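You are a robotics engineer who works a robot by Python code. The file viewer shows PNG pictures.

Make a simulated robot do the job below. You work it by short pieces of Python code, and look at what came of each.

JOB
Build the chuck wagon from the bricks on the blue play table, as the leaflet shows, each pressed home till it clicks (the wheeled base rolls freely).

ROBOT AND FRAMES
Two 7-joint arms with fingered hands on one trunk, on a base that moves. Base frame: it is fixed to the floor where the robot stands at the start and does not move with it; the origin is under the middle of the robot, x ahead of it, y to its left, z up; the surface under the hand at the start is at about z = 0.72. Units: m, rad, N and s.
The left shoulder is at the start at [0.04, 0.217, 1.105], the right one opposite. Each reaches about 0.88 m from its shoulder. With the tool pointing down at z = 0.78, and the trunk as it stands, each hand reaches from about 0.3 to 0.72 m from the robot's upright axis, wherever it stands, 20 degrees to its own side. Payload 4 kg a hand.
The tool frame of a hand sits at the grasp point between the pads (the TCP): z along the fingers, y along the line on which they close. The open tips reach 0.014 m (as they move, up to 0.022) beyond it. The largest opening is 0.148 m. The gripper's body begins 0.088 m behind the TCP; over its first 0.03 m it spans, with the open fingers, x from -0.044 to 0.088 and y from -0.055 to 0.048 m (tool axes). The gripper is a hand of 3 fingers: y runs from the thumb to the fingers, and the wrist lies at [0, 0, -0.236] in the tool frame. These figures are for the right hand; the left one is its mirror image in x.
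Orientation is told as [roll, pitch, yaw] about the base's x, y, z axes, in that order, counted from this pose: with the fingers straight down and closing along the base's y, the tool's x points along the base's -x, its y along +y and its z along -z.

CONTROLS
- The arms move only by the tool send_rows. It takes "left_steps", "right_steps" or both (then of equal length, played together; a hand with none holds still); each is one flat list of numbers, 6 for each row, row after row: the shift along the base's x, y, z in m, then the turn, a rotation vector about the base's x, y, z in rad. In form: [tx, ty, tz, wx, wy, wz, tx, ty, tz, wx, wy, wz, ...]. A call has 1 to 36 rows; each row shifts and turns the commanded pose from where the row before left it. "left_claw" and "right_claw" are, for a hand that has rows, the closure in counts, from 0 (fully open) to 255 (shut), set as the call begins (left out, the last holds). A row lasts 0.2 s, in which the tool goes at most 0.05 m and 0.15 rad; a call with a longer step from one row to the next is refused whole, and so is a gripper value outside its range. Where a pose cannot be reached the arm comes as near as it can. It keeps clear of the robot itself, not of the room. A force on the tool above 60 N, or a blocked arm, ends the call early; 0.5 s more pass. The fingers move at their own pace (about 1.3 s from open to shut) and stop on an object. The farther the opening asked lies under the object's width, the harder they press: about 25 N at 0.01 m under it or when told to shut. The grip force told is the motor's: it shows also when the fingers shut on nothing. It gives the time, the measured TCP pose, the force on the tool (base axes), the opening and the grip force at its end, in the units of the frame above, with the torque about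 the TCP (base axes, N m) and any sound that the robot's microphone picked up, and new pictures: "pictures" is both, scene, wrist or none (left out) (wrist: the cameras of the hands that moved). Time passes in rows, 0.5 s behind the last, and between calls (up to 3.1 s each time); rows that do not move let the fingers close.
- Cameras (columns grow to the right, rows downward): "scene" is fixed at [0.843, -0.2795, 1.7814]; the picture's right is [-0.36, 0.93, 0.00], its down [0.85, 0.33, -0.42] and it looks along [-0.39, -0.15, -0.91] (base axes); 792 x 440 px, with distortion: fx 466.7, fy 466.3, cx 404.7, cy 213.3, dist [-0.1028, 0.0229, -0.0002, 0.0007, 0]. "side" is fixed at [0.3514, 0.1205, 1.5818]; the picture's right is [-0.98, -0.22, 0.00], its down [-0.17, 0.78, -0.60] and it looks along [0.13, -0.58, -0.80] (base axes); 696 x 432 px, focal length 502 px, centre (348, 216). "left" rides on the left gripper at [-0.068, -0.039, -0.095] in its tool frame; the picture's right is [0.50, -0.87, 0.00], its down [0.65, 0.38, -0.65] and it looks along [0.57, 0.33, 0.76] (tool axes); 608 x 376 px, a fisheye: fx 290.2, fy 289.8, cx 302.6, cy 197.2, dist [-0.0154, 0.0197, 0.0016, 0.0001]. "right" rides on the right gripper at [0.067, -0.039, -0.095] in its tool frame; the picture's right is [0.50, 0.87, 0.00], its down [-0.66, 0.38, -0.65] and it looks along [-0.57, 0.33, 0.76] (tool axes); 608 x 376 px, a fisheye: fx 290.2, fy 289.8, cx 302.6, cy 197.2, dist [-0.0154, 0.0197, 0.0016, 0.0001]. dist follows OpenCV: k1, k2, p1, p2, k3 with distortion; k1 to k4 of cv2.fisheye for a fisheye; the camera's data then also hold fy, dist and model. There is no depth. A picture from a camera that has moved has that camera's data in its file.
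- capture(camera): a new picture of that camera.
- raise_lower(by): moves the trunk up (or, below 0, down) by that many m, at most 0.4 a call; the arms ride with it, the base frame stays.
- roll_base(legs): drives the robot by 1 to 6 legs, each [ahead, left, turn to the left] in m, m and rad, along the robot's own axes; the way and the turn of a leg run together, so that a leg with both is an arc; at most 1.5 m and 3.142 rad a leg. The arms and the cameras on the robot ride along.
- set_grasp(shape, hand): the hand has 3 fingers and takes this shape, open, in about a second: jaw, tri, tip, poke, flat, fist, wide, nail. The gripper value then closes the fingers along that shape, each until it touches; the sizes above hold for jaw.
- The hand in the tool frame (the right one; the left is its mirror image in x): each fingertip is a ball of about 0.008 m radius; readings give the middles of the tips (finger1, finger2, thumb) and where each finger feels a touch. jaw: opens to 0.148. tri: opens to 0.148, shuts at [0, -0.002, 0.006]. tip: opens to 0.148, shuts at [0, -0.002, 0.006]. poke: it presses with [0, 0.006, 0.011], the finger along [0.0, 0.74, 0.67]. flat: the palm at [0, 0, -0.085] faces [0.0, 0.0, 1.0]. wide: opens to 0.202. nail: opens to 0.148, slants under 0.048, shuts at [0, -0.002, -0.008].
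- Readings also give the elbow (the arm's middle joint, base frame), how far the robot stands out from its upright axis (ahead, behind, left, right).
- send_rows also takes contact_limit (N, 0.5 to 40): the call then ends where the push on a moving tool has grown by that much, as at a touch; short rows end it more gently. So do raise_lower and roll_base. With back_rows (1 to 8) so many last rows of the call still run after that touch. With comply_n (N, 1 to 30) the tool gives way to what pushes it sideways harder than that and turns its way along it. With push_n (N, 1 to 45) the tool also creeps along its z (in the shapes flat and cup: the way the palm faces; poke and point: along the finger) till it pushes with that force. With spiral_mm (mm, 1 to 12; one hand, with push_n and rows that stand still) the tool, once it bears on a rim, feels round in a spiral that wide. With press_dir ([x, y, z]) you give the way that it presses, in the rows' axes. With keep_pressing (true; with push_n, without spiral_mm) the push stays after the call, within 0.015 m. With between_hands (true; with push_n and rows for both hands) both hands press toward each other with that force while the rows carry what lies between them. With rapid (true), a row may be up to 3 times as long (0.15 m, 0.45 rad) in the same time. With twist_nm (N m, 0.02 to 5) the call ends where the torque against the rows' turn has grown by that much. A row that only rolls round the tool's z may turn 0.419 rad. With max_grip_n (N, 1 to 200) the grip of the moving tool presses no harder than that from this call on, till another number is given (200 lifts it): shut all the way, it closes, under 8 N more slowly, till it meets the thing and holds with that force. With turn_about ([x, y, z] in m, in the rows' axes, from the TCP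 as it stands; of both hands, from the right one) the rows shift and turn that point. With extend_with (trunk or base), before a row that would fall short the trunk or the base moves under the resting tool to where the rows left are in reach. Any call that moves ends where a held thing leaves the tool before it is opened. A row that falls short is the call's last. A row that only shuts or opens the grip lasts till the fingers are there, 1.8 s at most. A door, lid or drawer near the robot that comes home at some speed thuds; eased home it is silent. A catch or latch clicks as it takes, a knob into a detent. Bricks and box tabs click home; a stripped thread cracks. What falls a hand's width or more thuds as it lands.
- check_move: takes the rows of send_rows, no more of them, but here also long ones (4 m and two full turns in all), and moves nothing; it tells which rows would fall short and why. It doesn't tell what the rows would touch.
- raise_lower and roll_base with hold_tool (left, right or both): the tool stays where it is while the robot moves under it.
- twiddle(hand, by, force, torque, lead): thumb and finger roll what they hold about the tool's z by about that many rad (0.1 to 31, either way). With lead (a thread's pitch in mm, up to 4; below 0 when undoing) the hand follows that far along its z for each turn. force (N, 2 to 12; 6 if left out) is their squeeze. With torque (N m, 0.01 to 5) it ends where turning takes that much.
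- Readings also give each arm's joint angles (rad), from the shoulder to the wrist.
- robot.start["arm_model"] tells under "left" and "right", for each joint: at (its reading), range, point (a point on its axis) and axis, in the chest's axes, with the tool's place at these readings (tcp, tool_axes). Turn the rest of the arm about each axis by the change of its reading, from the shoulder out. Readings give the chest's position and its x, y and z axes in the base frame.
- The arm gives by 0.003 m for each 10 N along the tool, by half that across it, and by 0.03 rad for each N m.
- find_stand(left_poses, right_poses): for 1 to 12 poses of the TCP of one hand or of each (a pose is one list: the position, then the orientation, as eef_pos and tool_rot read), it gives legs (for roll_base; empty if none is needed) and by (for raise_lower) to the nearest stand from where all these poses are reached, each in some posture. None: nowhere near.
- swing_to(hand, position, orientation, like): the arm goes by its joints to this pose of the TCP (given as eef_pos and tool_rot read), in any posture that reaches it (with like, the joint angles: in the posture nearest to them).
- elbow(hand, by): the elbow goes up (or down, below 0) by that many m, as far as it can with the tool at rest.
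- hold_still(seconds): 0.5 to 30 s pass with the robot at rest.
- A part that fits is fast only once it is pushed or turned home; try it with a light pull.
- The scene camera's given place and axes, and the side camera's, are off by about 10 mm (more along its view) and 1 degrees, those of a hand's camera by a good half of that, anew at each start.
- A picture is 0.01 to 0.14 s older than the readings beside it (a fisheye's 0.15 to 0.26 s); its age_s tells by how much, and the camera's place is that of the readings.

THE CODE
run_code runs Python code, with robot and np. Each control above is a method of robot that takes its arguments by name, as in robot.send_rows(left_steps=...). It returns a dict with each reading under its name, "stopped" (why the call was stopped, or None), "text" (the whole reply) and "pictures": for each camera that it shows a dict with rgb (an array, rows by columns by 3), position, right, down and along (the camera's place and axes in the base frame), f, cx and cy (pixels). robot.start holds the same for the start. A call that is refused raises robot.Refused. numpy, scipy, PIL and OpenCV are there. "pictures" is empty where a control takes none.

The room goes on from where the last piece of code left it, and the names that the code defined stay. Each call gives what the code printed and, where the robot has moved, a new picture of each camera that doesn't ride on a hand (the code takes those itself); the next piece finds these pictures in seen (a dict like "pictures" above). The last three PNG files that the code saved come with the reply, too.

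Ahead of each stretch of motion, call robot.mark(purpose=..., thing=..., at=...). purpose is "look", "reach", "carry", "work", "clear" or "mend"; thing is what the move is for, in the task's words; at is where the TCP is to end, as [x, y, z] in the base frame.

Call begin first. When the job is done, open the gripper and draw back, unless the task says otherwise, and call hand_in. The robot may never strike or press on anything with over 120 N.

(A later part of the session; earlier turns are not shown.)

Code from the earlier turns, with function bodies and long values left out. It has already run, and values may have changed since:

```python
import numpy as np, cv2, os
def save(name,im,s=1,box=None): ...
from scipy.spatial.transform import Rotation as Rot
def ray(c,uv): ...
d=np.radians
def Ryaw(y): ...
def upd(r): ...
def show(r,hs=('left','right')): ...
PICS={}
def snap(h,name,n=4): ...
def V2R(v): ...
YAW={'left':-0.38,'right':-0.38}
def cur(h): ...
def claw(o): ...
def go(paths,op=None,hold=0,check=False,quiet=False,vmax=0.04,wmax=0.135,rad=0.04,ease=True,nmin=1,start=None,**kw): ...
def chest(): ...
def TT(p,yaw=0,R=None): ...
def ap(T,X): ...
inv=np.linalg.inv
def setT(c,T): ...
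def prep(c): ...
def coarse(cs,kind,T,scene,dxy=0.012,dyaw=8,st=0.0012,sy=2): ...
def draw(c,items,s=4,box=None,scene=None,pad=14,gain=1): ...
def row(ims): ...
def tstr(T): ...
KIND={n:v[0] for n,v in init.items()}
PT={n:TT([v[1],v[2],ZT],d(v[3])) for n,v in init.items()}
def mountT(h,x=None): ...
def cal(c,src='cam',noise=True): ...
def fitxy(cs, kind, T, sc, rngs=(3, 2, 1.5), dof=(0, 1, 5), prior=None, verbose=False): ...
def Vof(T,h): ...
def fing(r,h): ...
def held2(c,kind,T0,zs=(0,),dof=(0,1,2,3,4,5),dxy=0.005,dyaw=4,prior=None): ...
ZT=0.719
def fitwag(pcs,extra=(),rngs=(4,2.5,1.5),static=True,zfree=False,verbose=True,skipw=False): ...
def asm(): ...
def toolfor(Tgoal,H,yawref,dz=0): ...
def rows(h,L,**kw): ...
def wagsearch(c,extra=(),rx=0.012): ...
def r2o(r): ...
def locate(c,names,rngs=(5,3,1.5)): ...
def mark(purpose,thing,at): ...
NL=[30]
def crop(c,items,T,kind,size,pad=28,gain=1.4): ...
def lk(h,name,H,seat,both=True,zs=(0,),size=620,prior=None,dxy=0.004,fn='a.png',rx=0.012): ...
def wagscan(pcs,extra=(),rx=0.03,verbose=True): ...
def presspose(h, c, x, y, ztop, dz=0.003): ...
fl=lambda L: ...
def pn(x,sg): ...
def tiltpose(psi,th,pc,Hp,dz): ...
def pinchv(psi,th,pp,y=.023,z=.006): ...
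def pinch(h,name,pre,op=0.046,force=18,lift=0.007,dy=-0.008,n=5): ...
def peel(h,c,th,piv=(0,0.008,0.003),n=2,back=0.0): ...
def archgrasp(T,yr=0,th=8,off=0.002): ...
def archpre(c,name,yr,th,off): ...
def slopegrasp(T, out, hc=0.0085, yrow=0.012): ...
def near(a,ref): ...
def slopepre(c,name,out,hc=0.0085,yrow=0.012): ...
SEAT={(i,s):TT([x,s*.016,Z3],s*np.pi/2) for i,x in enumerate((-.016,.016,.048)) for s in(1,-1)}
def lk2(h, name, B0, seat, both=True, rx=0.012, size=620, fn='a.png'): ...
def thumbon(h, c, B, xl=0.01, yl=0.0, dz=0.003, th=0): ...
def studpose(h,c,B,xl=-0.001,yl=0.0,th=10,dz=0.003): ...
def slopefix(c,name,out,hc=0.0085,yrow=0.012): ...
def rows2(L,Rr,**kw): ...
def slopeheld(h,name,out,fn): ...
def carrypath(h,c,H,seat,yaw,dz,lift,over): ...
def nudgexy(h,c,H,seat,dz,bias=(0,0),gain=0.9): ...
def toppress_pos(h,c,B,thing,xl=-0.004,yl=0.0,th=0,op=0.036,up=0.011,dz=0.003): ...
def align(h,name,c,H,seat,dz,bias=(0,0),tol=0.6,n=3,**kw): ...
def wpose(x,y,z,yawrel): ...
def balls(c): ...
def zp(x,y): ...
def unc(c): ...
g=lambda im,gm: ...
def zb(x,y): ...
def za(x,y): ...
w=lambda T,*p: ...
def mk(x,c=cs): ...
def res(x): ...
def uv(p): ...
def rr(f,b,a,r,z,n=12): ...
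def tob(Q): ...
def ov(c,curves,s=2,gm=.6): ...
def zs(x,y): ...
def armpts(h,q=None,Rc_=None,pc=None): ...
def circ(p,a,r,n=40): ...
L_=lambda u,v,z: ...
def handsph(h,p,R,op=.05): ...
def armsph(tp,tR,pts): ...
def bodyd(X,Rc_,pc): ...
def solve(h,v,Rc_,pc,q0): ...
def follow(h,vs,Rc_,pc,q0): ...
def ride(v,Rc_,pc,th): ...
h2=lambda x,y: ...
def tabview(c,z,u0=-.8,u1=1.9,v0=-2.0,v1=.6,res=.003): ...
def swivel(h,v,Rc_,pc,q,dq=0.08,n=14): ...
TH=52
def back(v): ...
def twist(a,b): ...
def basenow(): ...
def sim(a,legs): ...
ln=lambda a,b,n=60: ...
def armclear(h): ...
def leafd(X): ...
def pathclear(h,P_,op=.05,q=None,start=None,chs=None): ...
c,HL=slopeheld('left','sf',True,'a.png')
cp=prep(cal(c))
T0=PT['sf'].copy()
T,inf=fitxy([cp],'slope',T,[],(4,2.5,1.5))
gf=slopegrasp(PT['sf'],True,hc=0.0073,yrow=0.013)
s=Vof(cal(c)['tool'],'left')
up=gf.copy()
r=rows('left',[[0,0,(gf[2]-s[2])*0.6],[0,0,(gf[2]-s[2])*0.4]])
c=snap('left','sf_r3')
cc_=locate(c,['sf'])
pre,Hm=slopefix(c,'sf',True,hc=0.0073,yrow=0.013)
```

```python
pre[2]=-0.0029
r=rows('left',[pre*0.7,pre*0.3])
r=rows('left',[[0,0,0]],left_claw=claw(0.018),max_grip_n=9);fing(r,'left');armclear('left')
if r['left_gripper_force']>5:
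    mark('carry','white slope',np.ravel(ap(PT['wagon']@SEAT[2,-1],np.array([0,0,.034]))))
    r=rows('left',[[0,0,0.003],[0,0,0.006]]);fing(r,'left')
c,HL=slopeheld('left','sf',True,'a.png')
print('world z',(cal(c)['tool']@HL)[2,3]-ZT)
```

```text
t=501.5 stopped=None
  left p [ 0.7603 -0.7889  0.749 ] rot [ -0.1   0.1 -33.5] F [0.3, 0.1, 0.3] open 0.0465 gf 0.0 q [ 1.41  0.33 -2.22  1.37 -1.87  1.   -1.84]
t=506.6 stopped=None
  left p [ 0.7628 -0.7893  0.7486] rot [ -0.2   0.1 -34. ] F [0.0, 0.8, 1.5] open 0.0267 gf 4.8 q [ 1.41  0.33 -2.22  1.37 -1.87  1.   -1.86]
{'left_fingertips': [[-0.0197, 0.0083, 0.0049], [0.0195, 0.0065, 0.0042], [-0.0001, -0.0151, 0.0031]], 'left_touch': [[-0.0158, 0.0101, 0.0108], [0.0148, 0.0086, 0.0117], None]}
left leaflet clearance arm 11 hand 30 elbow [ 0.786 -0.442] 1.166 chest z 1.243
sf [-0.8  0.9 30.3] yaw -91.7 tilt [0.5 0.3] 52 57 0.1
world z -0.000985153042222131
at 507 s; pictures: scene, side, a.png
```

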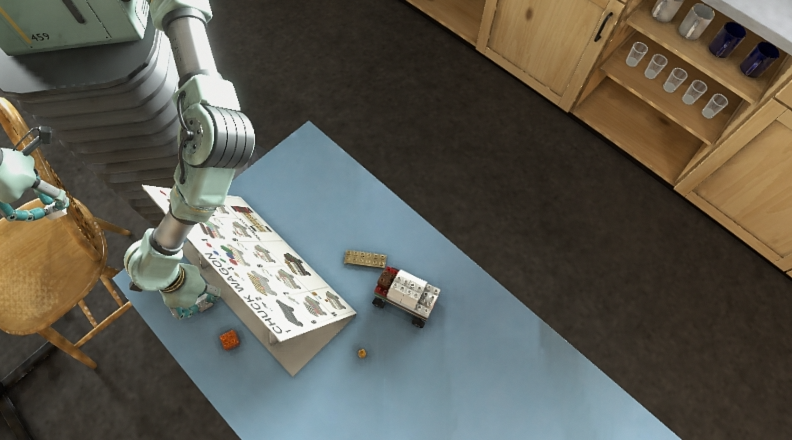

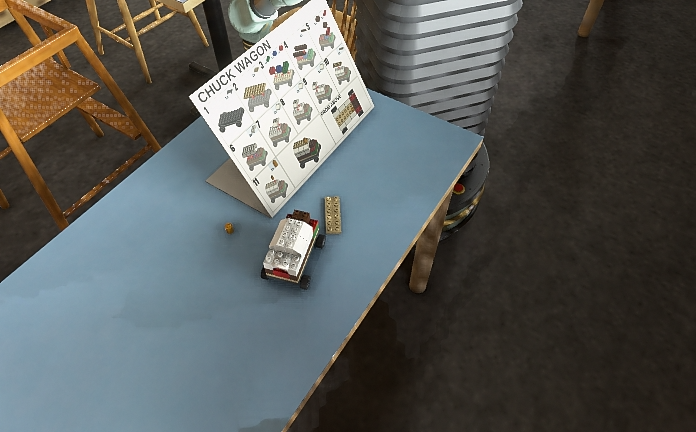

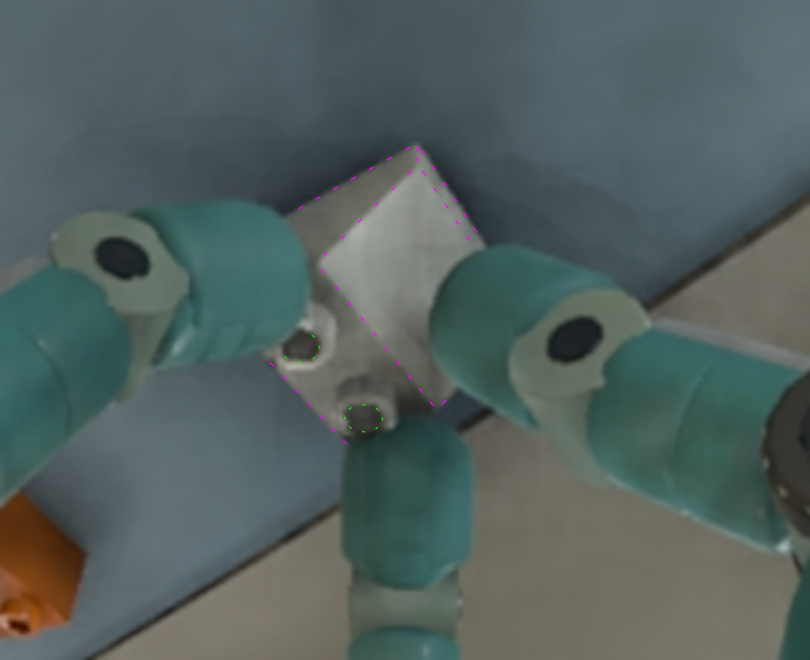

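```python
mark('carry','white slope',np.ravel(ap(PT['wagon']@SEAT[2,-1],np.array([0,0,.034]))))
r=rows('left',[[0,0,0.002],[0,0,0.003],[0,0,0.005]]);fing(r,'left')
c,HL=slopeheld('left','sf',True,'a.png')
print('world z',(cal(c)['tool']@HL)[2,3]-ZT);armclear('left')
```

```text
t=508.4 stopped=None
  left p [ 0.7634 -0.7897  0.7583] rot [ -0.2   0.1 -34. ] F [0.5, 0.1, 0.2] open 0.0248 gf 9.1 q [ 1.43  0.34 -2.21  1.39 -1.87  1.02 -1.85]
{'left_fingertips': [[-0.0197, 0.0077, 0.0046], [0.0176, 0.0066, 0.0054], [0.0007, -0.0114, 0.0017]], 'left_touch': [[-0.0166, 0.0102, 0.0128], [0.0153, 0.0082, 0.0136], None]}
sf [-1.1 -0.6 31.4] yaw -92.8 tilt [ 0.1 -1.2] 48 60 0.12
world z 0.00786666100285549
left leaflet clearance arm 18 hand 31 elbow [ 0.785 -0.441] 1.173 chest z 1.243
at 509 s; pictures: scene, side, a.png
```

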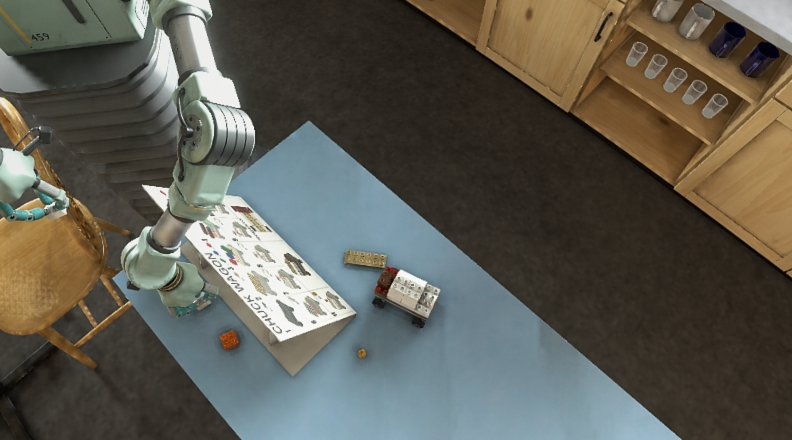

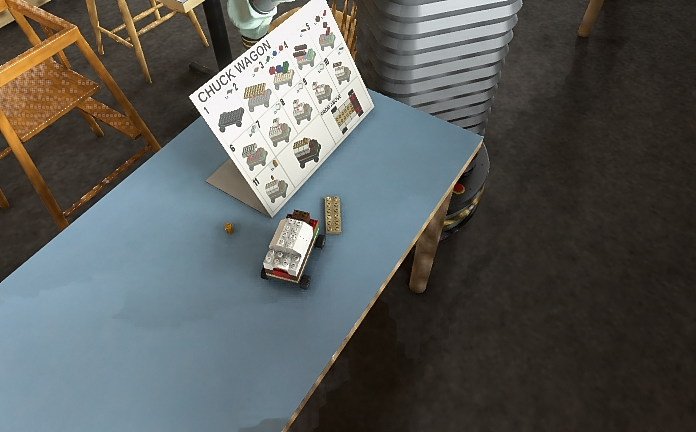

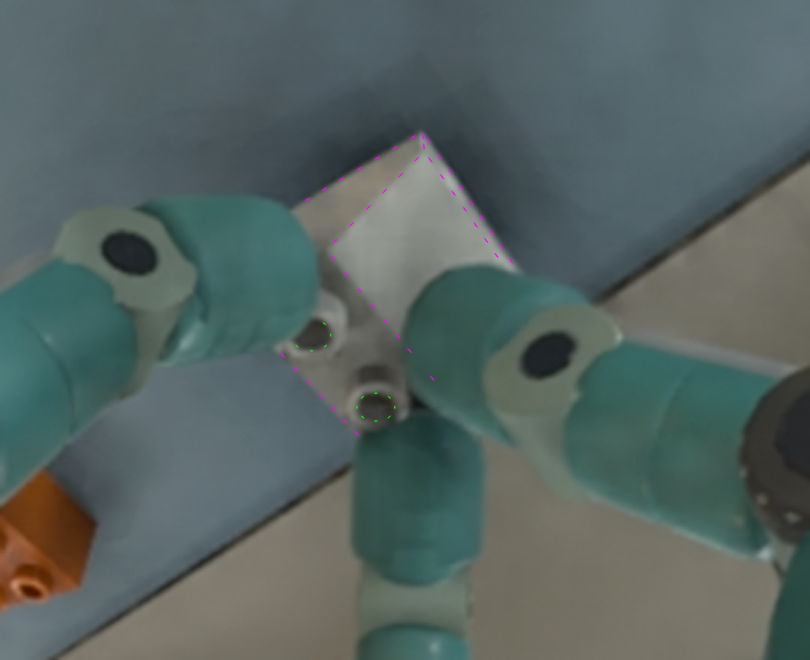

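```python
cL=cur('left')
PL=[cL+np.r_[L_(.022,0,.08),d(8),0,0],np.r_[L_(1.015,-.44,1.065),d(55),0,0],np.r_[L_(.89,-.42,1.075),d(86),0,0]]
pathclear('left',PL,.025)
way=[basenow(),(0.52,-0.985,TH),(0.165,-0.72,0),(0.245,-0.17,0)];legs=[twist(np.array(a),np.array(b)) for a,b in zip(way[:-1],way[1:])]
S_=sim(way[0],legs);print(np.round(legs,3),S_[:,3:].min(0))
r=go({'left':PL},rad=0.04,vmax=0.03);fing(r,'left');armclear('left')
assert r['left_opening']>0.02 and r['left_gripper_force']>5 and r['right_gripper_force']>5 and not r['stopped']
r=upd(robot.roll_base(legs=[[float(x) for x in l] for l in legs]));show(r,['left','right'])
YAW['left']-=d(TH);YAW['right']-=d(TH)
print(basenow(),chest()[1],[l for l in r['text'].split('\n') if l.startswith(('heard','stopped'))])
print(np.round(cur('left'),3),uv(cur('left')),np.round(cur('right'),3),uv(cur('right')))
cr,HR=slopeheld('right','se',True,'a.png');cl,HL=slopeheld('left','sf',True,'b.png')
save('c.png',np.hstack([cl['rgb'],cr['rgb']]))
```

```text
left ikerr 0.0001 arm 18 hand 31 body 127 elbow z 1.366 [ 2.08  0.77 -2.09  1.87 -1.74  1.59 -0.1 ]
[[-0.199  0.187  0.005]
 [-0.21   0.408 -0.908]
 [ 0.08   0.55   0.   ]] [0.03000338 0.0497531  0.07704831]
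t=515.2 stopped=None
  left p [ 0.6725 -0.716   1.0767] rot [ 0.1  0.1 86.1] F [-0.4, 0.0, -0.1] open 0.0247 gf 9.0 q [ 2.1   0.78 -2.1   1.88 -1.73  1.6  -0.1 ]
   miss mm [-1.6  1.   1.7] deg [ 0.12 -0.05  0.12]
{'left_fingertips': [[-0.0197, 0.0077, 0.0046], [0.018, 0.0052, 0.0046], [0.0007, -0.0114, 0.0017]], 'left_touch': [[-0.017, 0.0098, 0.0142], [0.0149, 0.0073, 0.0137], None]}
left leaflet clearance arm 296 hand 75 elbow [ 0.614 -0.429] 1.367 chest z 1.241
t=528.5 stopped=None
  left p [ 0.6895 -0.1746  1.0762] rot [ 0.3  0.1 35.1] F [0.0, -0.2, 0.8] open 0.0247 gf 9.1 q [ 2.1   0.78 -2.1   1.88 -1.73  1.6  -0.1 ]
  right p [ 0.509  -0.4237  1.0294] rot [ -0.1   0.2 -93.1] F [0.1, 0.1, 0.2] open 0.0225 gf 9.3 q [ 1.95  0.34 -1.95  2.08 -1.76  1.41 -2.23]
[ 0.23857241 -0.16117808  0.64433626] [ 0.1644 -0.2392  1.2422] []
[ 0.69  -0.175  1.076  0.613  0.004  0.004] [0.706 0.09 ] [ 0.509 -0.424  1.029  4.658  0.003  0.001] [ 0.629 -0.208]
se [-0.3 -2.  31.7] yaw -89.7 tilt [-1.3 -0.2] 62 73 0.19
sf [-1.6 -0.4 31.6] yaw -94.3 tilt [-0.  -2.7] 57 68 0.17
at 530 s; pictures: scene, side, a.png, b.png, c.png
```

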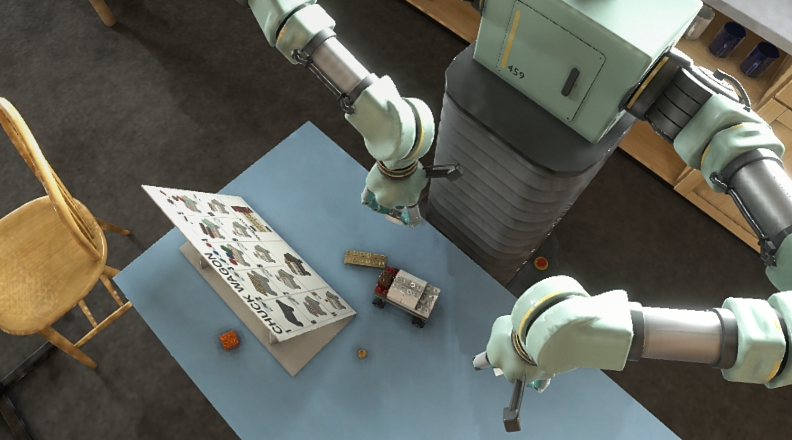

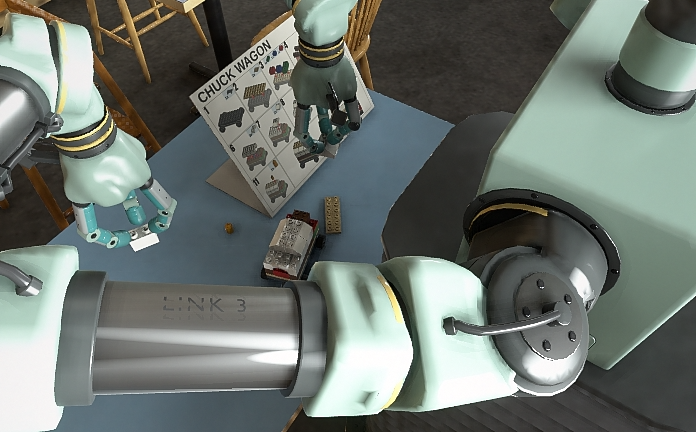

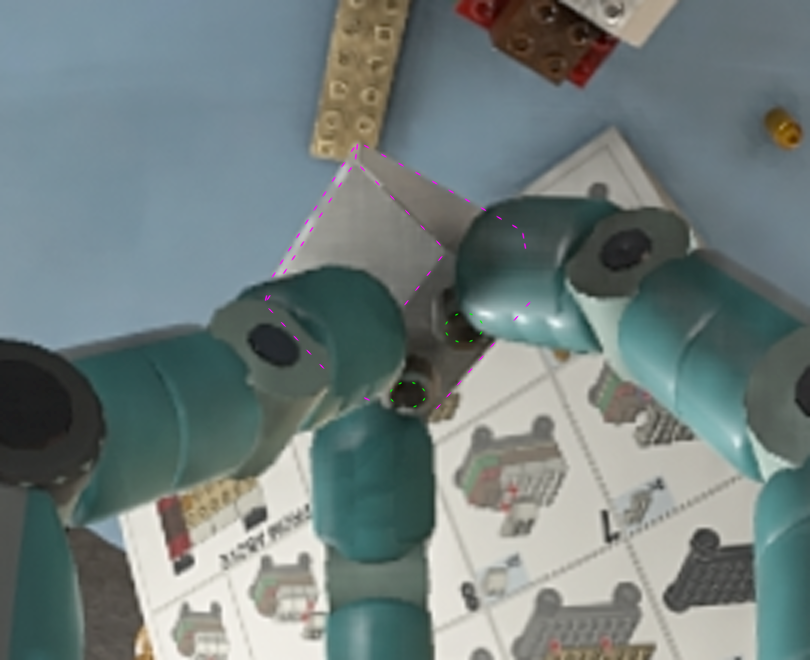

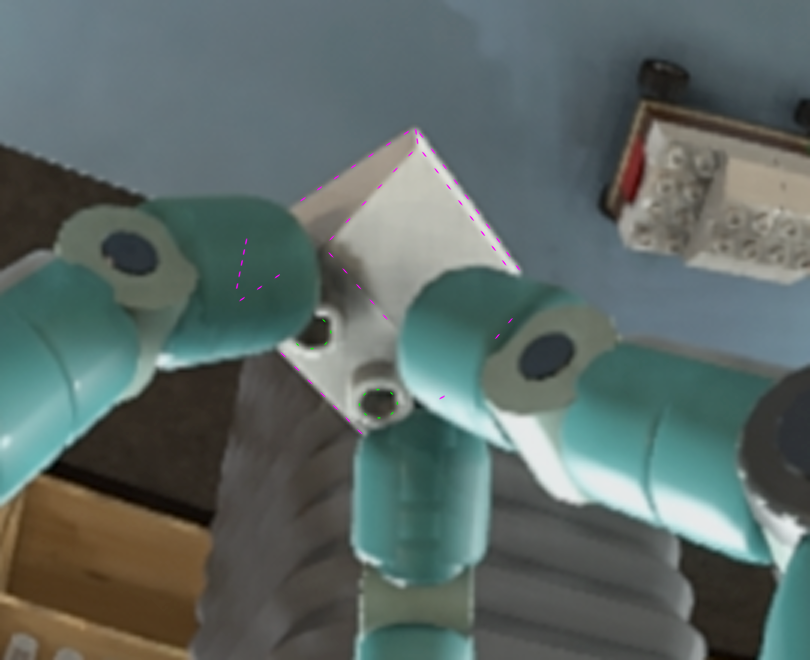

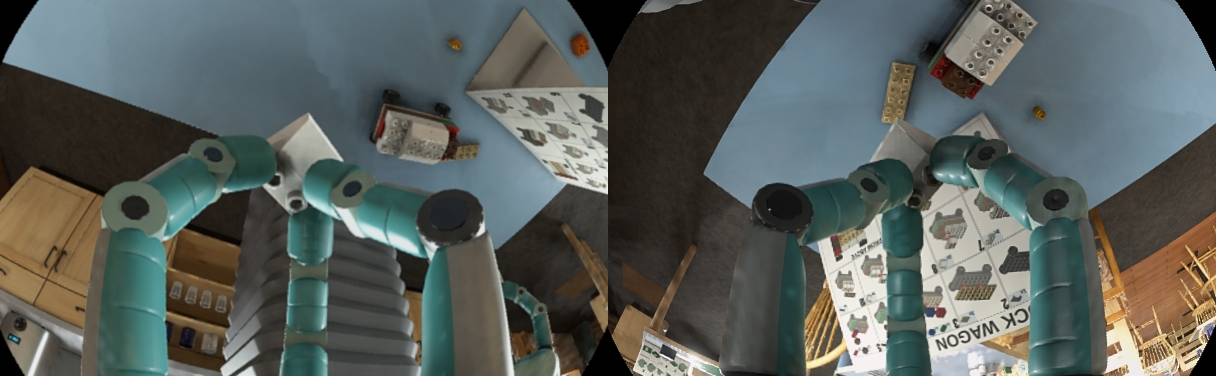

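```python
W0=PT['wagon'].copy();fitwag([cl,cr],(),(4,2.5,1.5));print(tstr(W0),tstr(PT['wagon']))
save('a.png',row([crop(cal(p),asm(),PT['wagon']@SEAT[1,1],'p26',600) for p in(cl,cr)]))
seat=SEAT[2,1];print(tstr(seat))
def hh(vL,vR,oL=.025,oR=.025):
    A_,ra=handsph('left',vL[:3],V2R(vL),oL);B_,rb=handsph('right',vR[:3],V2R(vR),oR)
    return (np.linalg.norm(A_[:,None]-B_[None],axis=2)-ra[:,None]-rb[None]).min()
def watch(h,c,target,yaw,px,rng):
    cc_=cal(c);dr=cc_['tool'][:3,:3].T@ray(cc_,px)[0];cp_=np.ravel(ap(inv(cc_['tool']),cc_['position']));t=cp_+dr*rng
    return np.r_[target-Ryaw(d(yaw))@t,d(yaw),0,0]
hov=TT([0.005,0.001,0])@seat
vR=toolfor(PT['wagon']@hov,HR,d(266),0.0115);print(np.round(vR,4))
tg=np.ravel(ap(PT['wagon'],np.array([.056,.008,.09])))
for yw in(15,25,35):
    for px in((490,140),(510,150)):
        vL=watch('left',cl,tg,yw,px,.26);print(yw,px,np.round(vL,3),np.round(np.ravel(ap(inv(PT['wagon']),vL[:3]))*1e3),round(hh(vL,vR),3))
```

```text
wagon [ 572.5 -369.9  719. ] yaw 86.2 tilt [0. 0.] moved [ 0.04 -1.67 -0.18  0.02] sd [0.92 0.94 0.15] n 1401/1595 med 0.30 nz [-0.2 -0.2  0.1  1.5 -0.4 -0.6  0.1 -0.3  0.7  0.4 -0.9 -0.3]
[ 570.8 -369.8  719. ] yaw 86.4 tilt [0. 0.] [ 572.5 -369.9  719. ] yaw 86.2 tilt [0. 0.]
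[48.  16.  76.5] yaw 90.0 tilt [0. 0.]
[ 0.5611 -0.3149  0.8387  4.652  -0.0231  0.0049]
15 (490, 140) [ 0.63  -0.167  0.908  0.262  0.     0.   ] [206. -44. 189.] 0.051
15 (510, 150) [ 0.633 -0.154  0.894  0.262  0.     0.   ] [220. -46. 175.] 0.057
25 (490, 140) [ 0.603 -0.159  0.908  0.436  0.     0.   ] [213. -17. 189.] 0.048
25 (510, 150) [ 0.605 -0.145  0.894  0.436  0.     0.   ] [227. -17. 175.] 0.054
35 (490, 140) [ 0.576 -0.155  0.908  0.611  0.     0.   ] [215.  11. 189.] 0.048
35 (510, 150) [ 0.575 -0.141  0.894  0.611  0.     0.   ] [229.  13. 175.] 0.054
at 530 s; pictures: a.png
```

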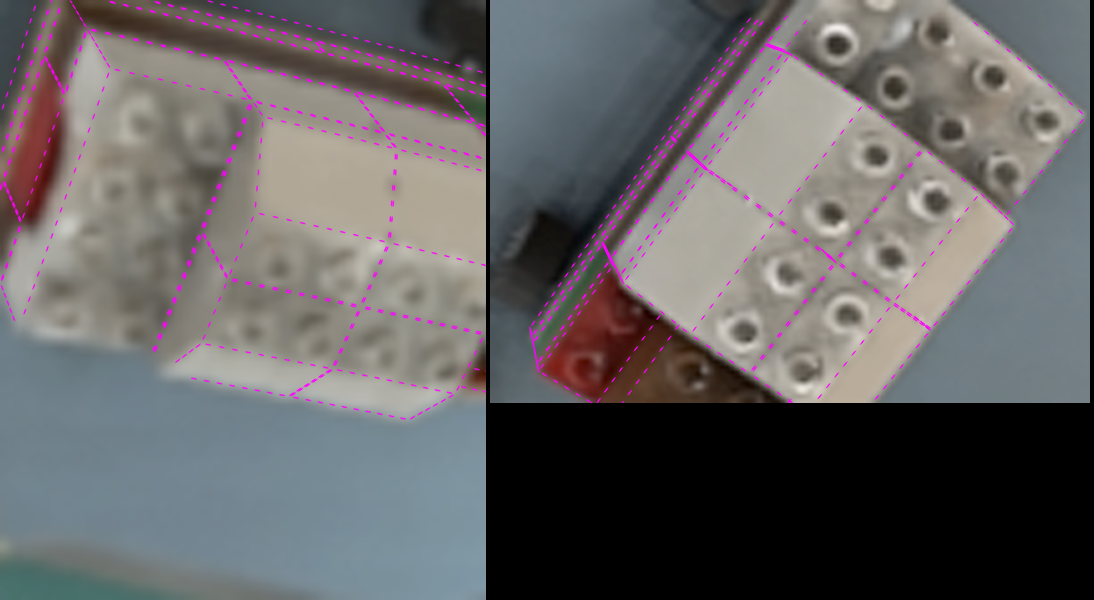

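```python
hov=TT([0.006,0.001,0])@seat
vR=toolfor(PT['wagon']@hov,HR,d(266),0.012);vR[4:]*=0.7
vL=watch('left',cl,tg,35,(490,140),.25);print(hh(vL,vR))
P_={'right':[vR+[0,0.004,0.05,0,0,0],vR],'left':[vL]}
rc=go(P_,check=True)
assert 'every row is in reach' in rc['text']
mark('carry','white slope',vR)
r=go(P_,rad=0.03,vmax=0.03)
c,HR=lk('right','se',HR,seat);print(balls(c))
```

```text
0.037452498723346855
8 rows: every row is in reach
left fingertips at the last pose, as now bent (base frame): [[0.583, -0.145, 0.896], [0.553, -0.168, 0.896], [0.577, -0.171, 0.899]]
right fingertips at the last pose, as now bent (base frame): [[0.568, -0.295, 0.833], [0.564, -0.333, 0.833], [0.552, -0.313, 0.836]]
t=534.9 stopped=None
  right p [ 0.5604 -0.3129  0.8375] rot [ -0.2  -0.9 -93.6] F [-0.7, -0.1, -0.6] open 0.0223 gf 9.1 q [ 1.55 -0.07 -2.1   1.63 -1.97  1.25 -2.07]
  left p [ 0.5731 -0.1608  0.8999] rot [-0.1  0.2 35.2] F [-0.1, -0.1, -0.5] open 0.0247 gf 8.7 q [ 1.73  0.81 -2.18  2.3  -2.21  1.33  0.55]
   miss mm [-0.8  1.1 -1.7] deg [-0.16  0.08  0.03]
   miss mm [ 0.5  0.5 -0.7] deg [ 0.18 -0.18  0.15]
 wagon [ 571.4 -369.7  719. ] yaw 86.4 tilt [0. 0.] moved [0.1 1.1]
 OFF [ 9.82  2.53 13.64] yaw 0.70 tilt [-2.1 -0.5] sd [0.14 0.29 0.33 0.7  0.6  0.44] fit [(54, 73, 0.17), (40, 93, 0.4)]
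 in hand [ 2.6 -3.9 27.6] yaw -90.7 tilt [-2.9  0.3]
[[ 76.94467487   8.10208311 113.35289004]
 [ 33.90712135   9.32103994 112.8661592 ]
 [ 54.91255772  25.2001628  115.12471698]]
at 536 s; pictures: scene, side, a.png
```

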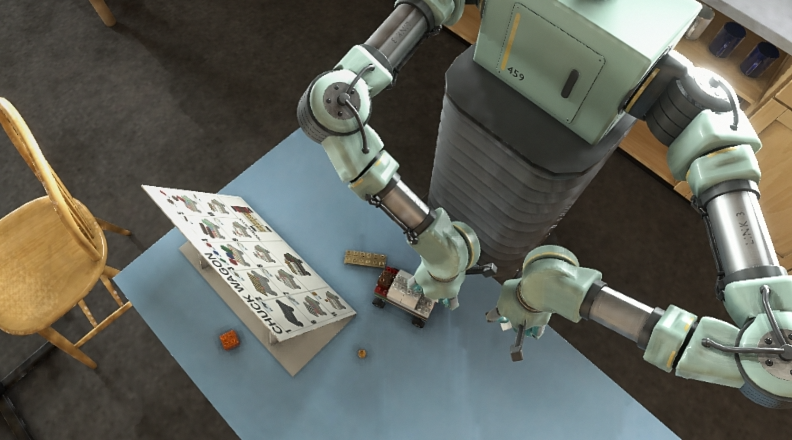

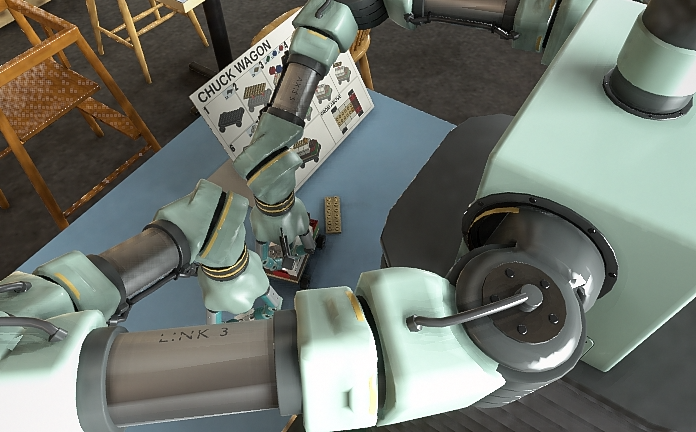

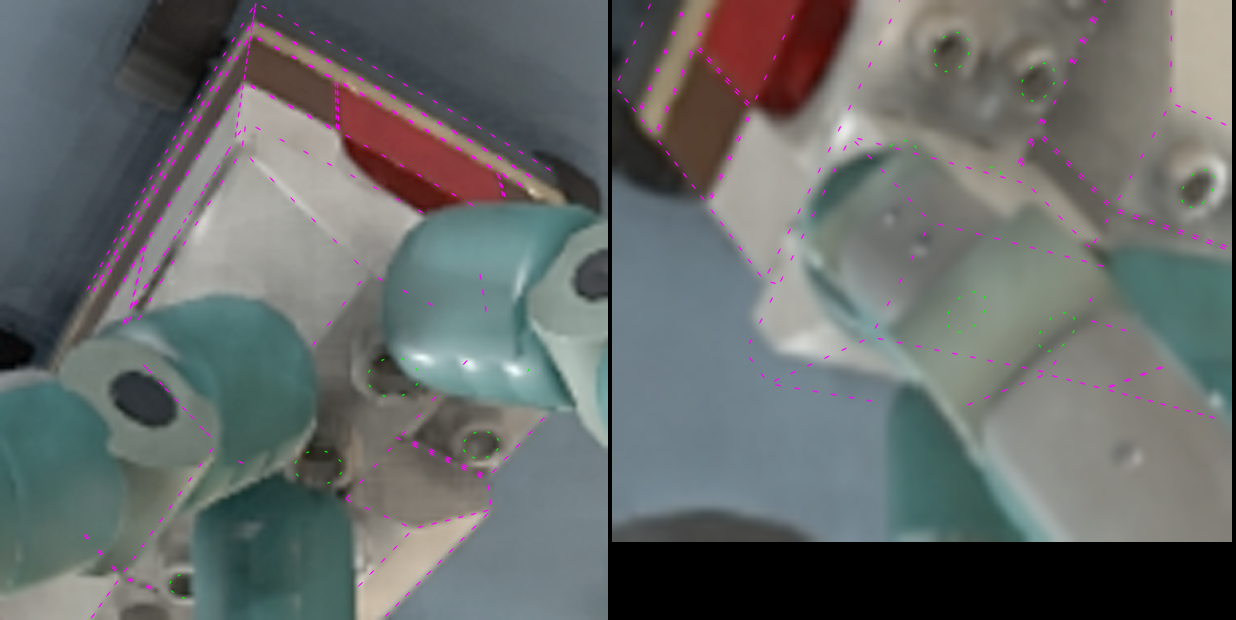

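```python
cA,cB=c['pcs'] if 'pcs' in c else (c,PICS['P%do'%NL[0]] if 'P%do'%NL[0] in PICS else None)
print([k for k in PICS][-4:],list(c.keys()))
H0=TT([0,-0.002,0.0315],R=np.diag([-1,1,-1.])@Rot.from_rotvec([0,0,-np.pi/2]).as_matrix())
H1,inf,cc2=held2(c,'slope',H0,(0,),dxy=0.001);print(tstr(H1),inf)
HR=H1
for p in c['pcs'][:0]:pass
B=cal(c)['tool']@HR;print('OFF',tstr(inv(PT['wagon'])@B),tstr(seat))
save('a.png',row([crop(cal(p),asm()+[('slope',B)],B,'slope',700) for p in c['pcs']]))
```

```text
['sf_g', 'sf_r3', 'P121', 'P121o'] ['position', 'right', 'down', 'along', 'f', 'cx', 'cy', 'fy', 'dist', 'model', 'age_s', 'rgb', 'hand', 'tp', 'tR', 'tips', 'lab', 'mask', 'nz', 'off', 'E', 'pcs']
[ 2.1 -3.8 28.5] yaw -90.7 tilt [-2.8  0.8] {'n': 53, 'tot': 73, 'med': 0.19, 'sd': array([0.29, 0.47, 0.85, 0.69, 0.7 , 0.35])}
OFF [57.3 18.4 89.3] yaw 90.7 tilt [-2. -1.] [48.  16.  76.5] yaw 90.0 tilt [0. 0.]
at 536 s; pictures: a.png
```

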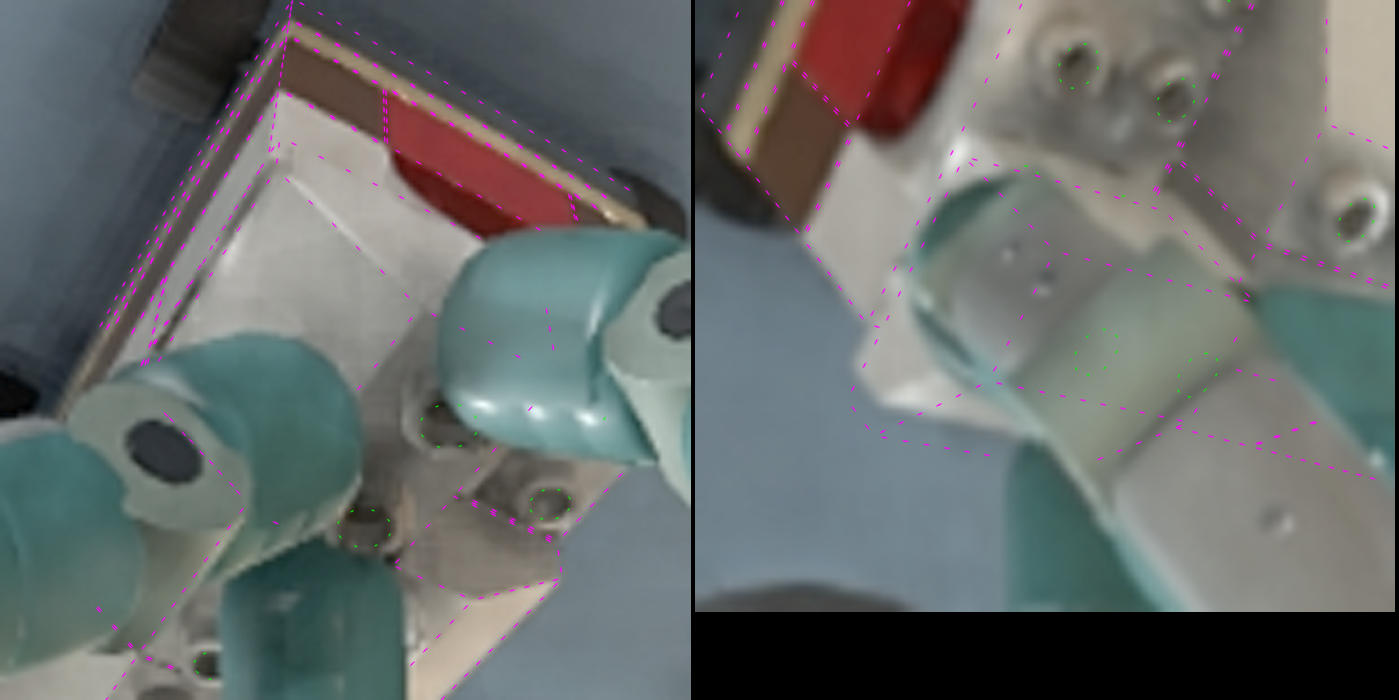

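```python
Hs=[]
for k in('se_g',):
    H_,inf,_=held2(PICS[k],'slope',H0,(0,),dxy=0.002);Hs.append(H_);print(k,tstr(H_),inf)
Rm=Rot.from_rotvec(np.radians([-1.2,0.6,0])).as_matrix()
Hn=H0.copy();Hn[:3,:3]=Hs[0][:3,:3];Hn[:3,3]=[-0.0002,-0.0023,0.0314]
cc2=setT(prep(c),mountT('right'))
H1,inf=fitxy([cc2],'slope',Hn,[],(2,1.5),(0,1));print(tstr(H1),inf)
HR=H1;B=cal(c)['tool']@HR;print('OFF',tstr(inv(PT['wagon'])@B))
save('a.png',row([crop(cal(p),asm()+[('slope',B)],B,'slope',700) for p in c['pcs']]))
a=PICS['se_g']['rgb'][90:250,230:400];b=c['rgb'][90:250,230:400]
save('b.png',np.hstack([a,b]),4)
```

```text
se_g [-0.2 -2.  31.6] yaw -89.6 tilt [-1.7 -0.3] {'n': 60, 'tot': 71, 'med': 0.19, 'sd': array([0.26, 0.32, 0.58, 0.67, 0.59, 0.39])}
[-0.3 -1.9 31.4] yaw -89.6 tilt [-1.7 -0.3] {'n': 49, 'tot': 75, 'med': 0.26, 'sd': array([0.1 , 0.16])}
OFF [54.9 16.5 86.4] yaw 89.6 tilt [-0.9  0.1]
at 536 s; pictures: a.png, b.png
```

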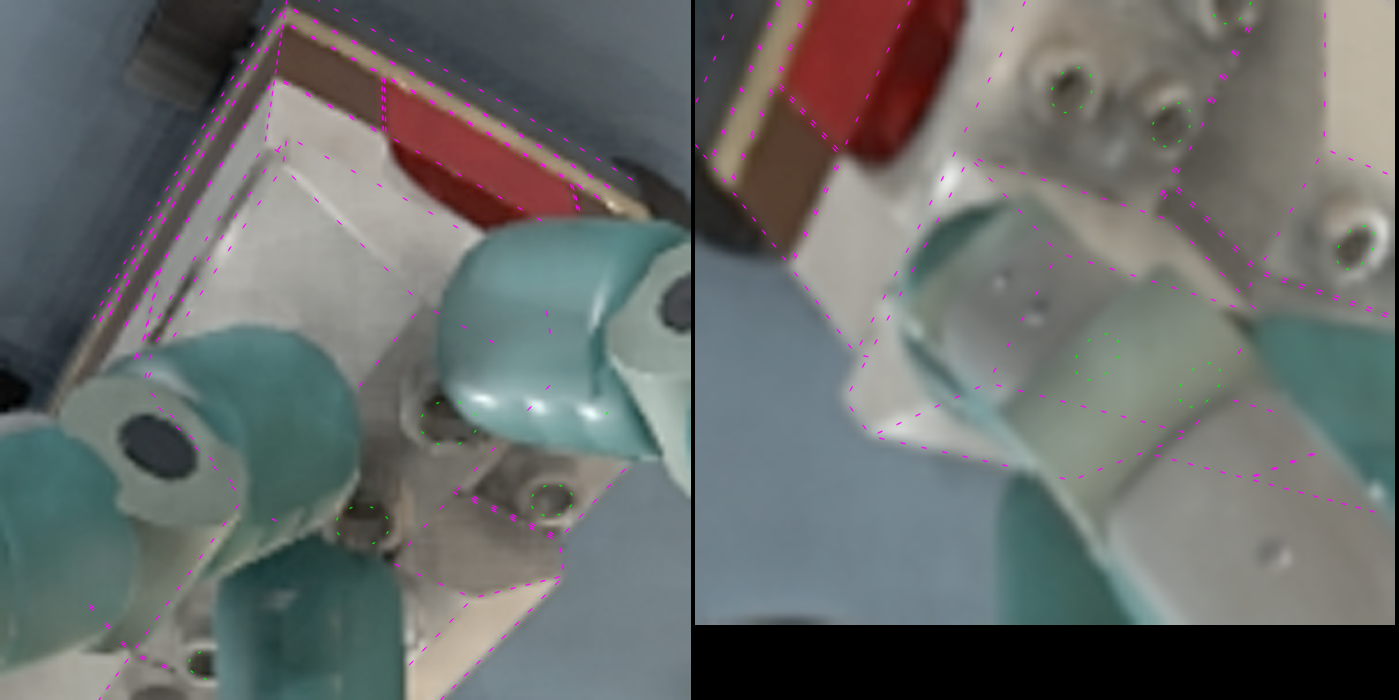

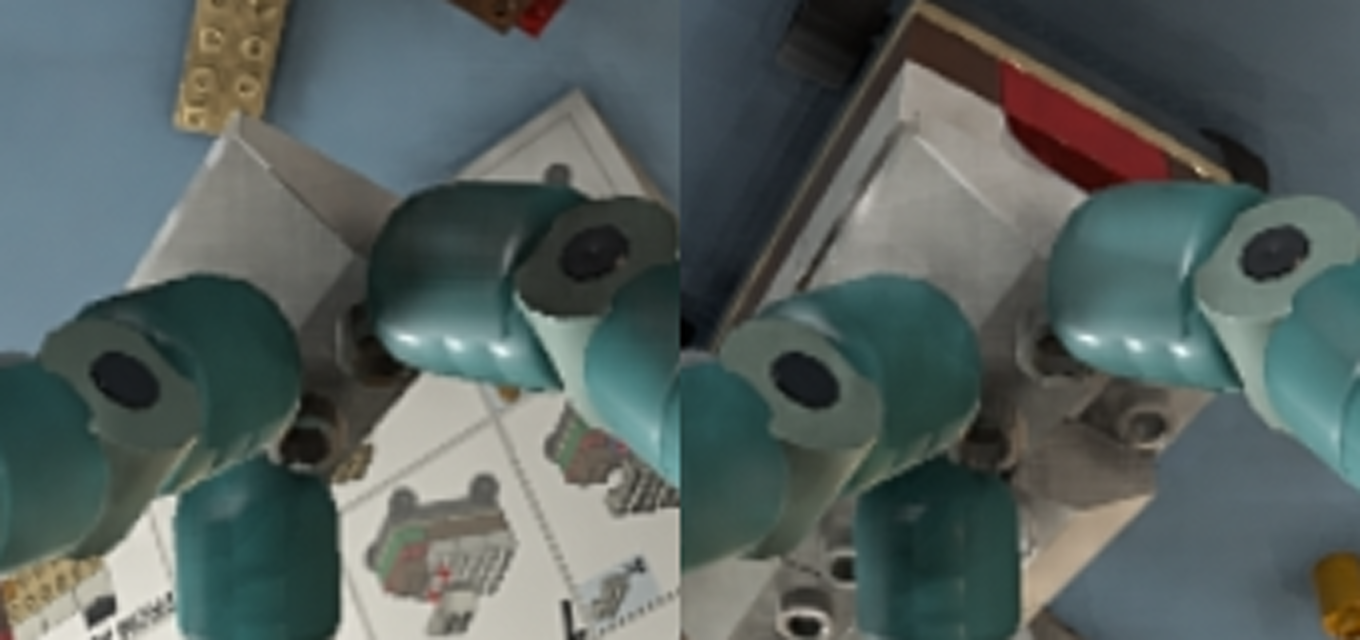

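```python
def lk3(h,name,H,seat,rx=0.004,size=660,fn='a.png',dof=(0,1),both=True):
    kind=KIND[name];NL[0]+=1;c=snap(h,'P%d'%NL[0]);pcs=[c]+([snap('left' if h=='right' else 'right','P%do'%NL[0])] if both else [])
    cc2=setT(prep(c),mountT(h));H1,inf=fitxy([cc2],kind,H,[],(3,2,1.5),dof)
    W0=PT['wagon'].copy();ex=[(kind,cal(c)['tool']@H1)]
    wagscan(pcs,ex,rx,verbose=False);fitwag(pcs,ex,(3,2,1.5),verbose=False)
    B=cal(c)['tool']@H1;E=inv(PT['wagon'])@B;c['E']=E;c['off']=(E[:3,3]-seat[:3,3])*1e3;c['pcs']=pcs
    print(' wagon',tstr(PT['wagon']),'moved',np.round((inv(W0)@PT['wagon'])[:2,3]*1e3,1),'| in hand',tstr(H1),inf['n'],inf['tot'],inf['med'])
    print(' OFF',np.round(c['off'],2),tstr(E)[tstr(E).index('yaw'):])
    save(fn,row([crop(cal(p),asm()+[(kind,B)],B,kind,size) for p in pcs]));return c,H1
c['E']=inv(PT['wagon'])@B;c['off']=(c['E'][:3,3]-seat[:3,3])*1e3
st=nudgexy('right',c,HR,seat,0.0088,(0.8,0),1.0);print(np.round(st*1e3,1))
r=rows('right',[st*0.6,st*0.4])
c,HR=lk3('right','se',HR,seat);print(balls(c))
```

```text
[ 0.2 -6.1 -1.1  0.   0.   0. ]
t=538.6 stopped=None
  right p [ 0.5604 -0.319   0.8359] rot [ -0.2  -0.9 -93.6] F [-0.6, -0.3, 0.3] open 0.0223 gf 9.3 q [ 1.56 -0.05 -2.1   1.64 -1.98  1.24 -2.08]
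Traceback (most recent call last):
  File "code209", line 13, in <module>
    c,HR=lk3('right','se',HR,seat);print(balls(c))
         ~~~^^^^^^^^^^^^^^^^^^^^^^
  File "code209", line 5, in lk3
    wagscan(pcs,ex,rx,verbose=False);fitwag(pcs,ex,(3,2,1.5),verbose=False)
                                     ~~~~~~^^^^^^^^^^^^^^^^^^^^^^^^^^^^^^^^
ValueError: not enough values to unpack (expected 3, got 2)
at 540 s; pictures: scene, side
```

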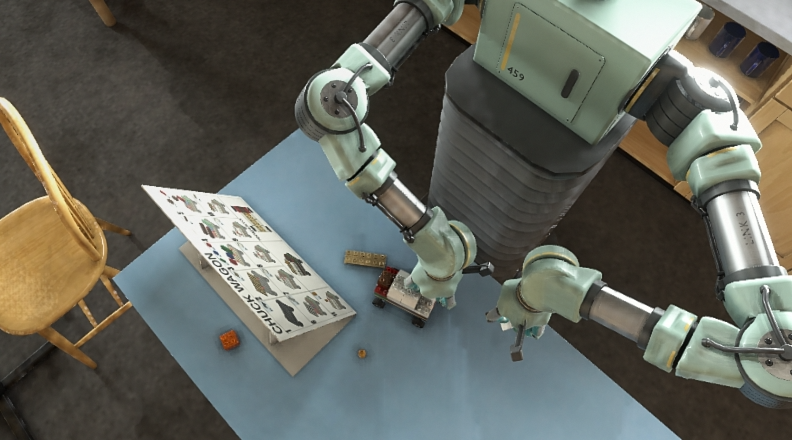

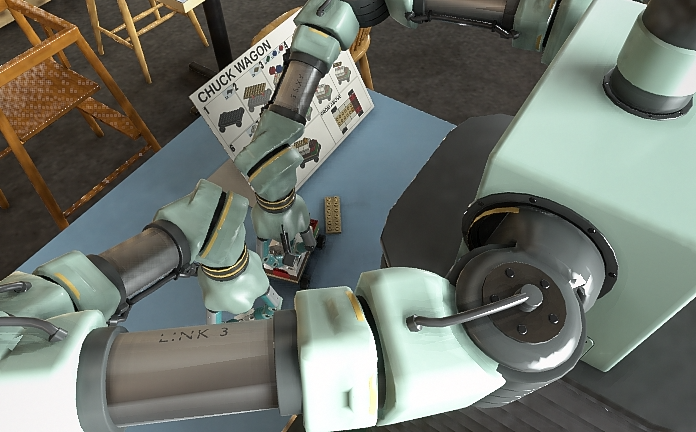

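```python
import dis
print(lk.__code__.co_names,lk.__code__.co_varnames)
ins=list(dis.get_instructions(lk))
print(' '.join(str(i.argrepr or i.opname) for i in ins if i.opname not in('RESUME','PUSH_NULL'))[:2500])
print(' '.join(str(i.argrepr or i.opname) for i in dis.get_instructions(fitwag))[:1500])
```

```text
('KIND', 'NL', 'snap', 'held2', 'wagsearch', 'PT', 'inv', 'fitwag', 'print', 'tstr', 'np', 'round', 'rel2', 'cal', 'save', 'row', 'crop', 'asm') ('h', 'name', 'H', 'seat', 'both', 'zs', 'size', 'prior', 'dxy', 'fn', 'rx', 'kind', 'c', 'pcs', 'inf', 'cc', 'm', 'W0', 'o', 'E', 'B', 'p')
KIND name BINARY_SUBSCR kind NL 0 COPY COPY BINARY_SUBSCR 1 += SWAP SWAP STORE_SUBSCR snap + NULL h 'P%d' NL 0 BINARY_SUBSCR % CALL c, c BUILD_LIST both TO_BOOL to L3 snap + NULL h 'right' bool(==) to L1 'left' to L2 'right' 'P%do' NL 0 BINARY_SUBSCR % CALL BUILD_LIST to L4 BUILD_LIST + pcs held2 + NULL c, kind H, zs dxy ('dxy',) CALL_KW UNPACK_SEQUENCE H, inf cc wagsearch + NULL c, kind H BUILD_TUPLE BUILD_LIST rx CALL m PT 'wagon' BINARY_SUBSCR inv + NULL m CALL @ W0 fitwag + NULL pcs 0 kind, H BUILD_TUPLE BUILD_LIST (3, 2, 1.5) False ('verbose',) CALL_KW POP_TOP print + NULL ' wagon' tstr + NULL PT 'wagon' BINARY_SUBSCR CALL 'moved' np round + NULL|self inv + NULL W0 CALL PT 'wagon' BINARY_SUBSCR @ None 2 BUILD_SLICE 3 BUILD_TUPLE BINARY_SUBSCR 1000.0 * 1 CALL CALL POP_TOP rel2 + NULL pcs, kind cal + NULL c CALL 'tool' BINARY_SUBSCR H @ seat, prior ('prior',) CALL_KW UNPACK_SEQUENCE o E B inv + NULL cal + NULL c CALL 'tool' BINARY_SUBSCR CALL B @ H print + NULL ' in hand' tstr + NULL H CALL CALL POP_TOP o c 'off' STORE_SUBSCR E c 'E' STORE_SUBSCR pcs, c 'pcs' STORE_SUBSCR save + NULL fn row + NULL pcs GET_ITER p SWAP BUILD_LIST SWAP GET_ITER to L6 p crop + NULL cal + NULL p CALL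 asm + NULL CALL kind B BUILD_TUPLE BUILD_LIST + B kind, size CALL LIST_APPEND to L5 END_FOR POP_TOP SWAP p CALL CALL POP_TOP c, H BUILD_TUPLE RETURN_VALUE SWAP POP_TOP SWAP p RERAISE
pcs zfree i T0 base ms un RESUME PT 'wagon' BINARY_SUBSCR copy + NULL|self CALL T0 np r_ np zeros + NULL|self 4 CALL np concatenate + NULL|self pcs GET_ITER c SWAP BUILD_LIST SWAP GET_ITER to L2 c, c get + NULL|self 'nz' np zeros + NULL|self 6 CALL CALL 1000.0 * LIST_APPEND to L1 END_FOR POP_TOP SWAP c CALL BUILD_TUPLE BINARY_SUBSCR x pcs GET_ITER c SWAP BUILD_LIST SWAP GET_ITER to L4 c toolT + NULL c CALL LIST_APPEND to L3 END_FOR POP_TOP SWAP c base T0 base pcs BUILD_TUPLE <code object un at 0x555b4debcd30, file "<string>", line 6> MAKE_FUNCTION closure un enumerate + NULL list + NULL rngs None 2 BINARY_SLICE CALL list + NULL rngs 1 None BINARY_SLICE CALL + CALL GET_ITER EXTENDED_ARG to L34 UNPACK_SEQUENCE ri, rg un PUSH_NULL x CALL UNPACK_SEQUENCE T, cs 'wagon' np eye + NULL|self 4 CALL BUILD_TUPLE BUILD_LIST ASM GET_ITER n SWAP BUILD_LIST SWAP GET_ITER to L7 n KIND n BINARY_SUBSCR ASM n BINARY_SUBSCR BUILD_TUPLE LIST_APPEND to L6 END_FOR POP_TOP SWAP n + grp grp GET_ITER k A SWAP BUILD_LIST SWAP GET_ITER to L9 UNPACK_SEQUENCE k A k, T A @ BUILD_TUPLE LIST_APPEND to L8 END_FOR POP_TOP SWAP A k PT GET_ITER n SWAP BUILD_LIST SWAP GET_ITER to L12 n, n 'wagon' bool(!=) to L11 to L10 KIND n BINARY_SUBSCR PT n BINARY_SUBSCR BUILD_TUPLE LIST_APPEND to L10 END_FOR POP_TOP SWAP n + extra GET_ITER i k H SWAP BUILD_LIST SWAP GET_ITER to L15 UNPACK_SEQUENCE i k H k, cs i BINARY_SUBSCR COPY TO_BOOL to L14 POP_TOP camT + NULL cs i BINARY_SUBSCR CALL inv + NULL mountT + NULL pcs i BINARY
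at 540 s; pictures: none, as the robot has not moved
```

```python
PT.pop('se',None);PT.pop('sf',None)
def lk3(h,name,H,seat,rx=0.004,size=660,fn='a.png',dof=(0,1),both=True):
    kind=KIND[name];NL[0]+=1;c=snap(h,'P%d'%NL[0]);pcs=[c]+([snap('left' if h=='right' else 'right','P%do'%NL[0])] if both else [])
    cc2=setT(prep(c),mountT(h));H1,inf=fitxy([cc2],kind,H,[],(3,2,1.5),dof)
    W0=PT['wagon'].copy()
    wagsearch(c,[(kind,H1)],rx);fitwag(pcs,[(0,kind,H1)],(3,2,1.5),verbose=False)
    B=cal(c)['tool']@H1;E=inv(PT['wagon'])@B;c['E']=E;c['off']=(E[:3,3]-seat[:3,3])*1e3;c['pcs']=pcs
    print(' wagon',tstr(PT['wagon']),'moved',np.round((inv(W0)@PT['wagon'])[:2,3]*1e3,1),'| in hand',tstr(H1),inf['n'],inf['tot'],inf['med'])
    print(' OFF',np.round(c['off'],2),tstr(E)[tstr(E).index('yaw'):])
    save(fn,row([crop(cal(p),asm()+[(kind,B)],B,kind,size) for p in pcs]));return c,H1
c,HR=lk3('right','se',HR,seat);print(balls(c))
```

```text
wagon [ 571.1 -370.   719. ] yaw 86.4 tilt [0. 0.] moved [-0.4  0.2] | in hand [-0.  -1.9 31.4] yaw -89.6 tilt [-1.7 -0.3] 54 78 0.3
 OFF [1.12 0.13 9.02] yaw 89.5 tilt [-0.7  0.1]
[[ 70.97667998   7.68422681 112.4206977 ]
 [ 27.94030629   8.97801958 112.03286357]
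 [ 48.97832626  24.81932087 114.2534202 ]]
at 543 s; pictures: a.png
```

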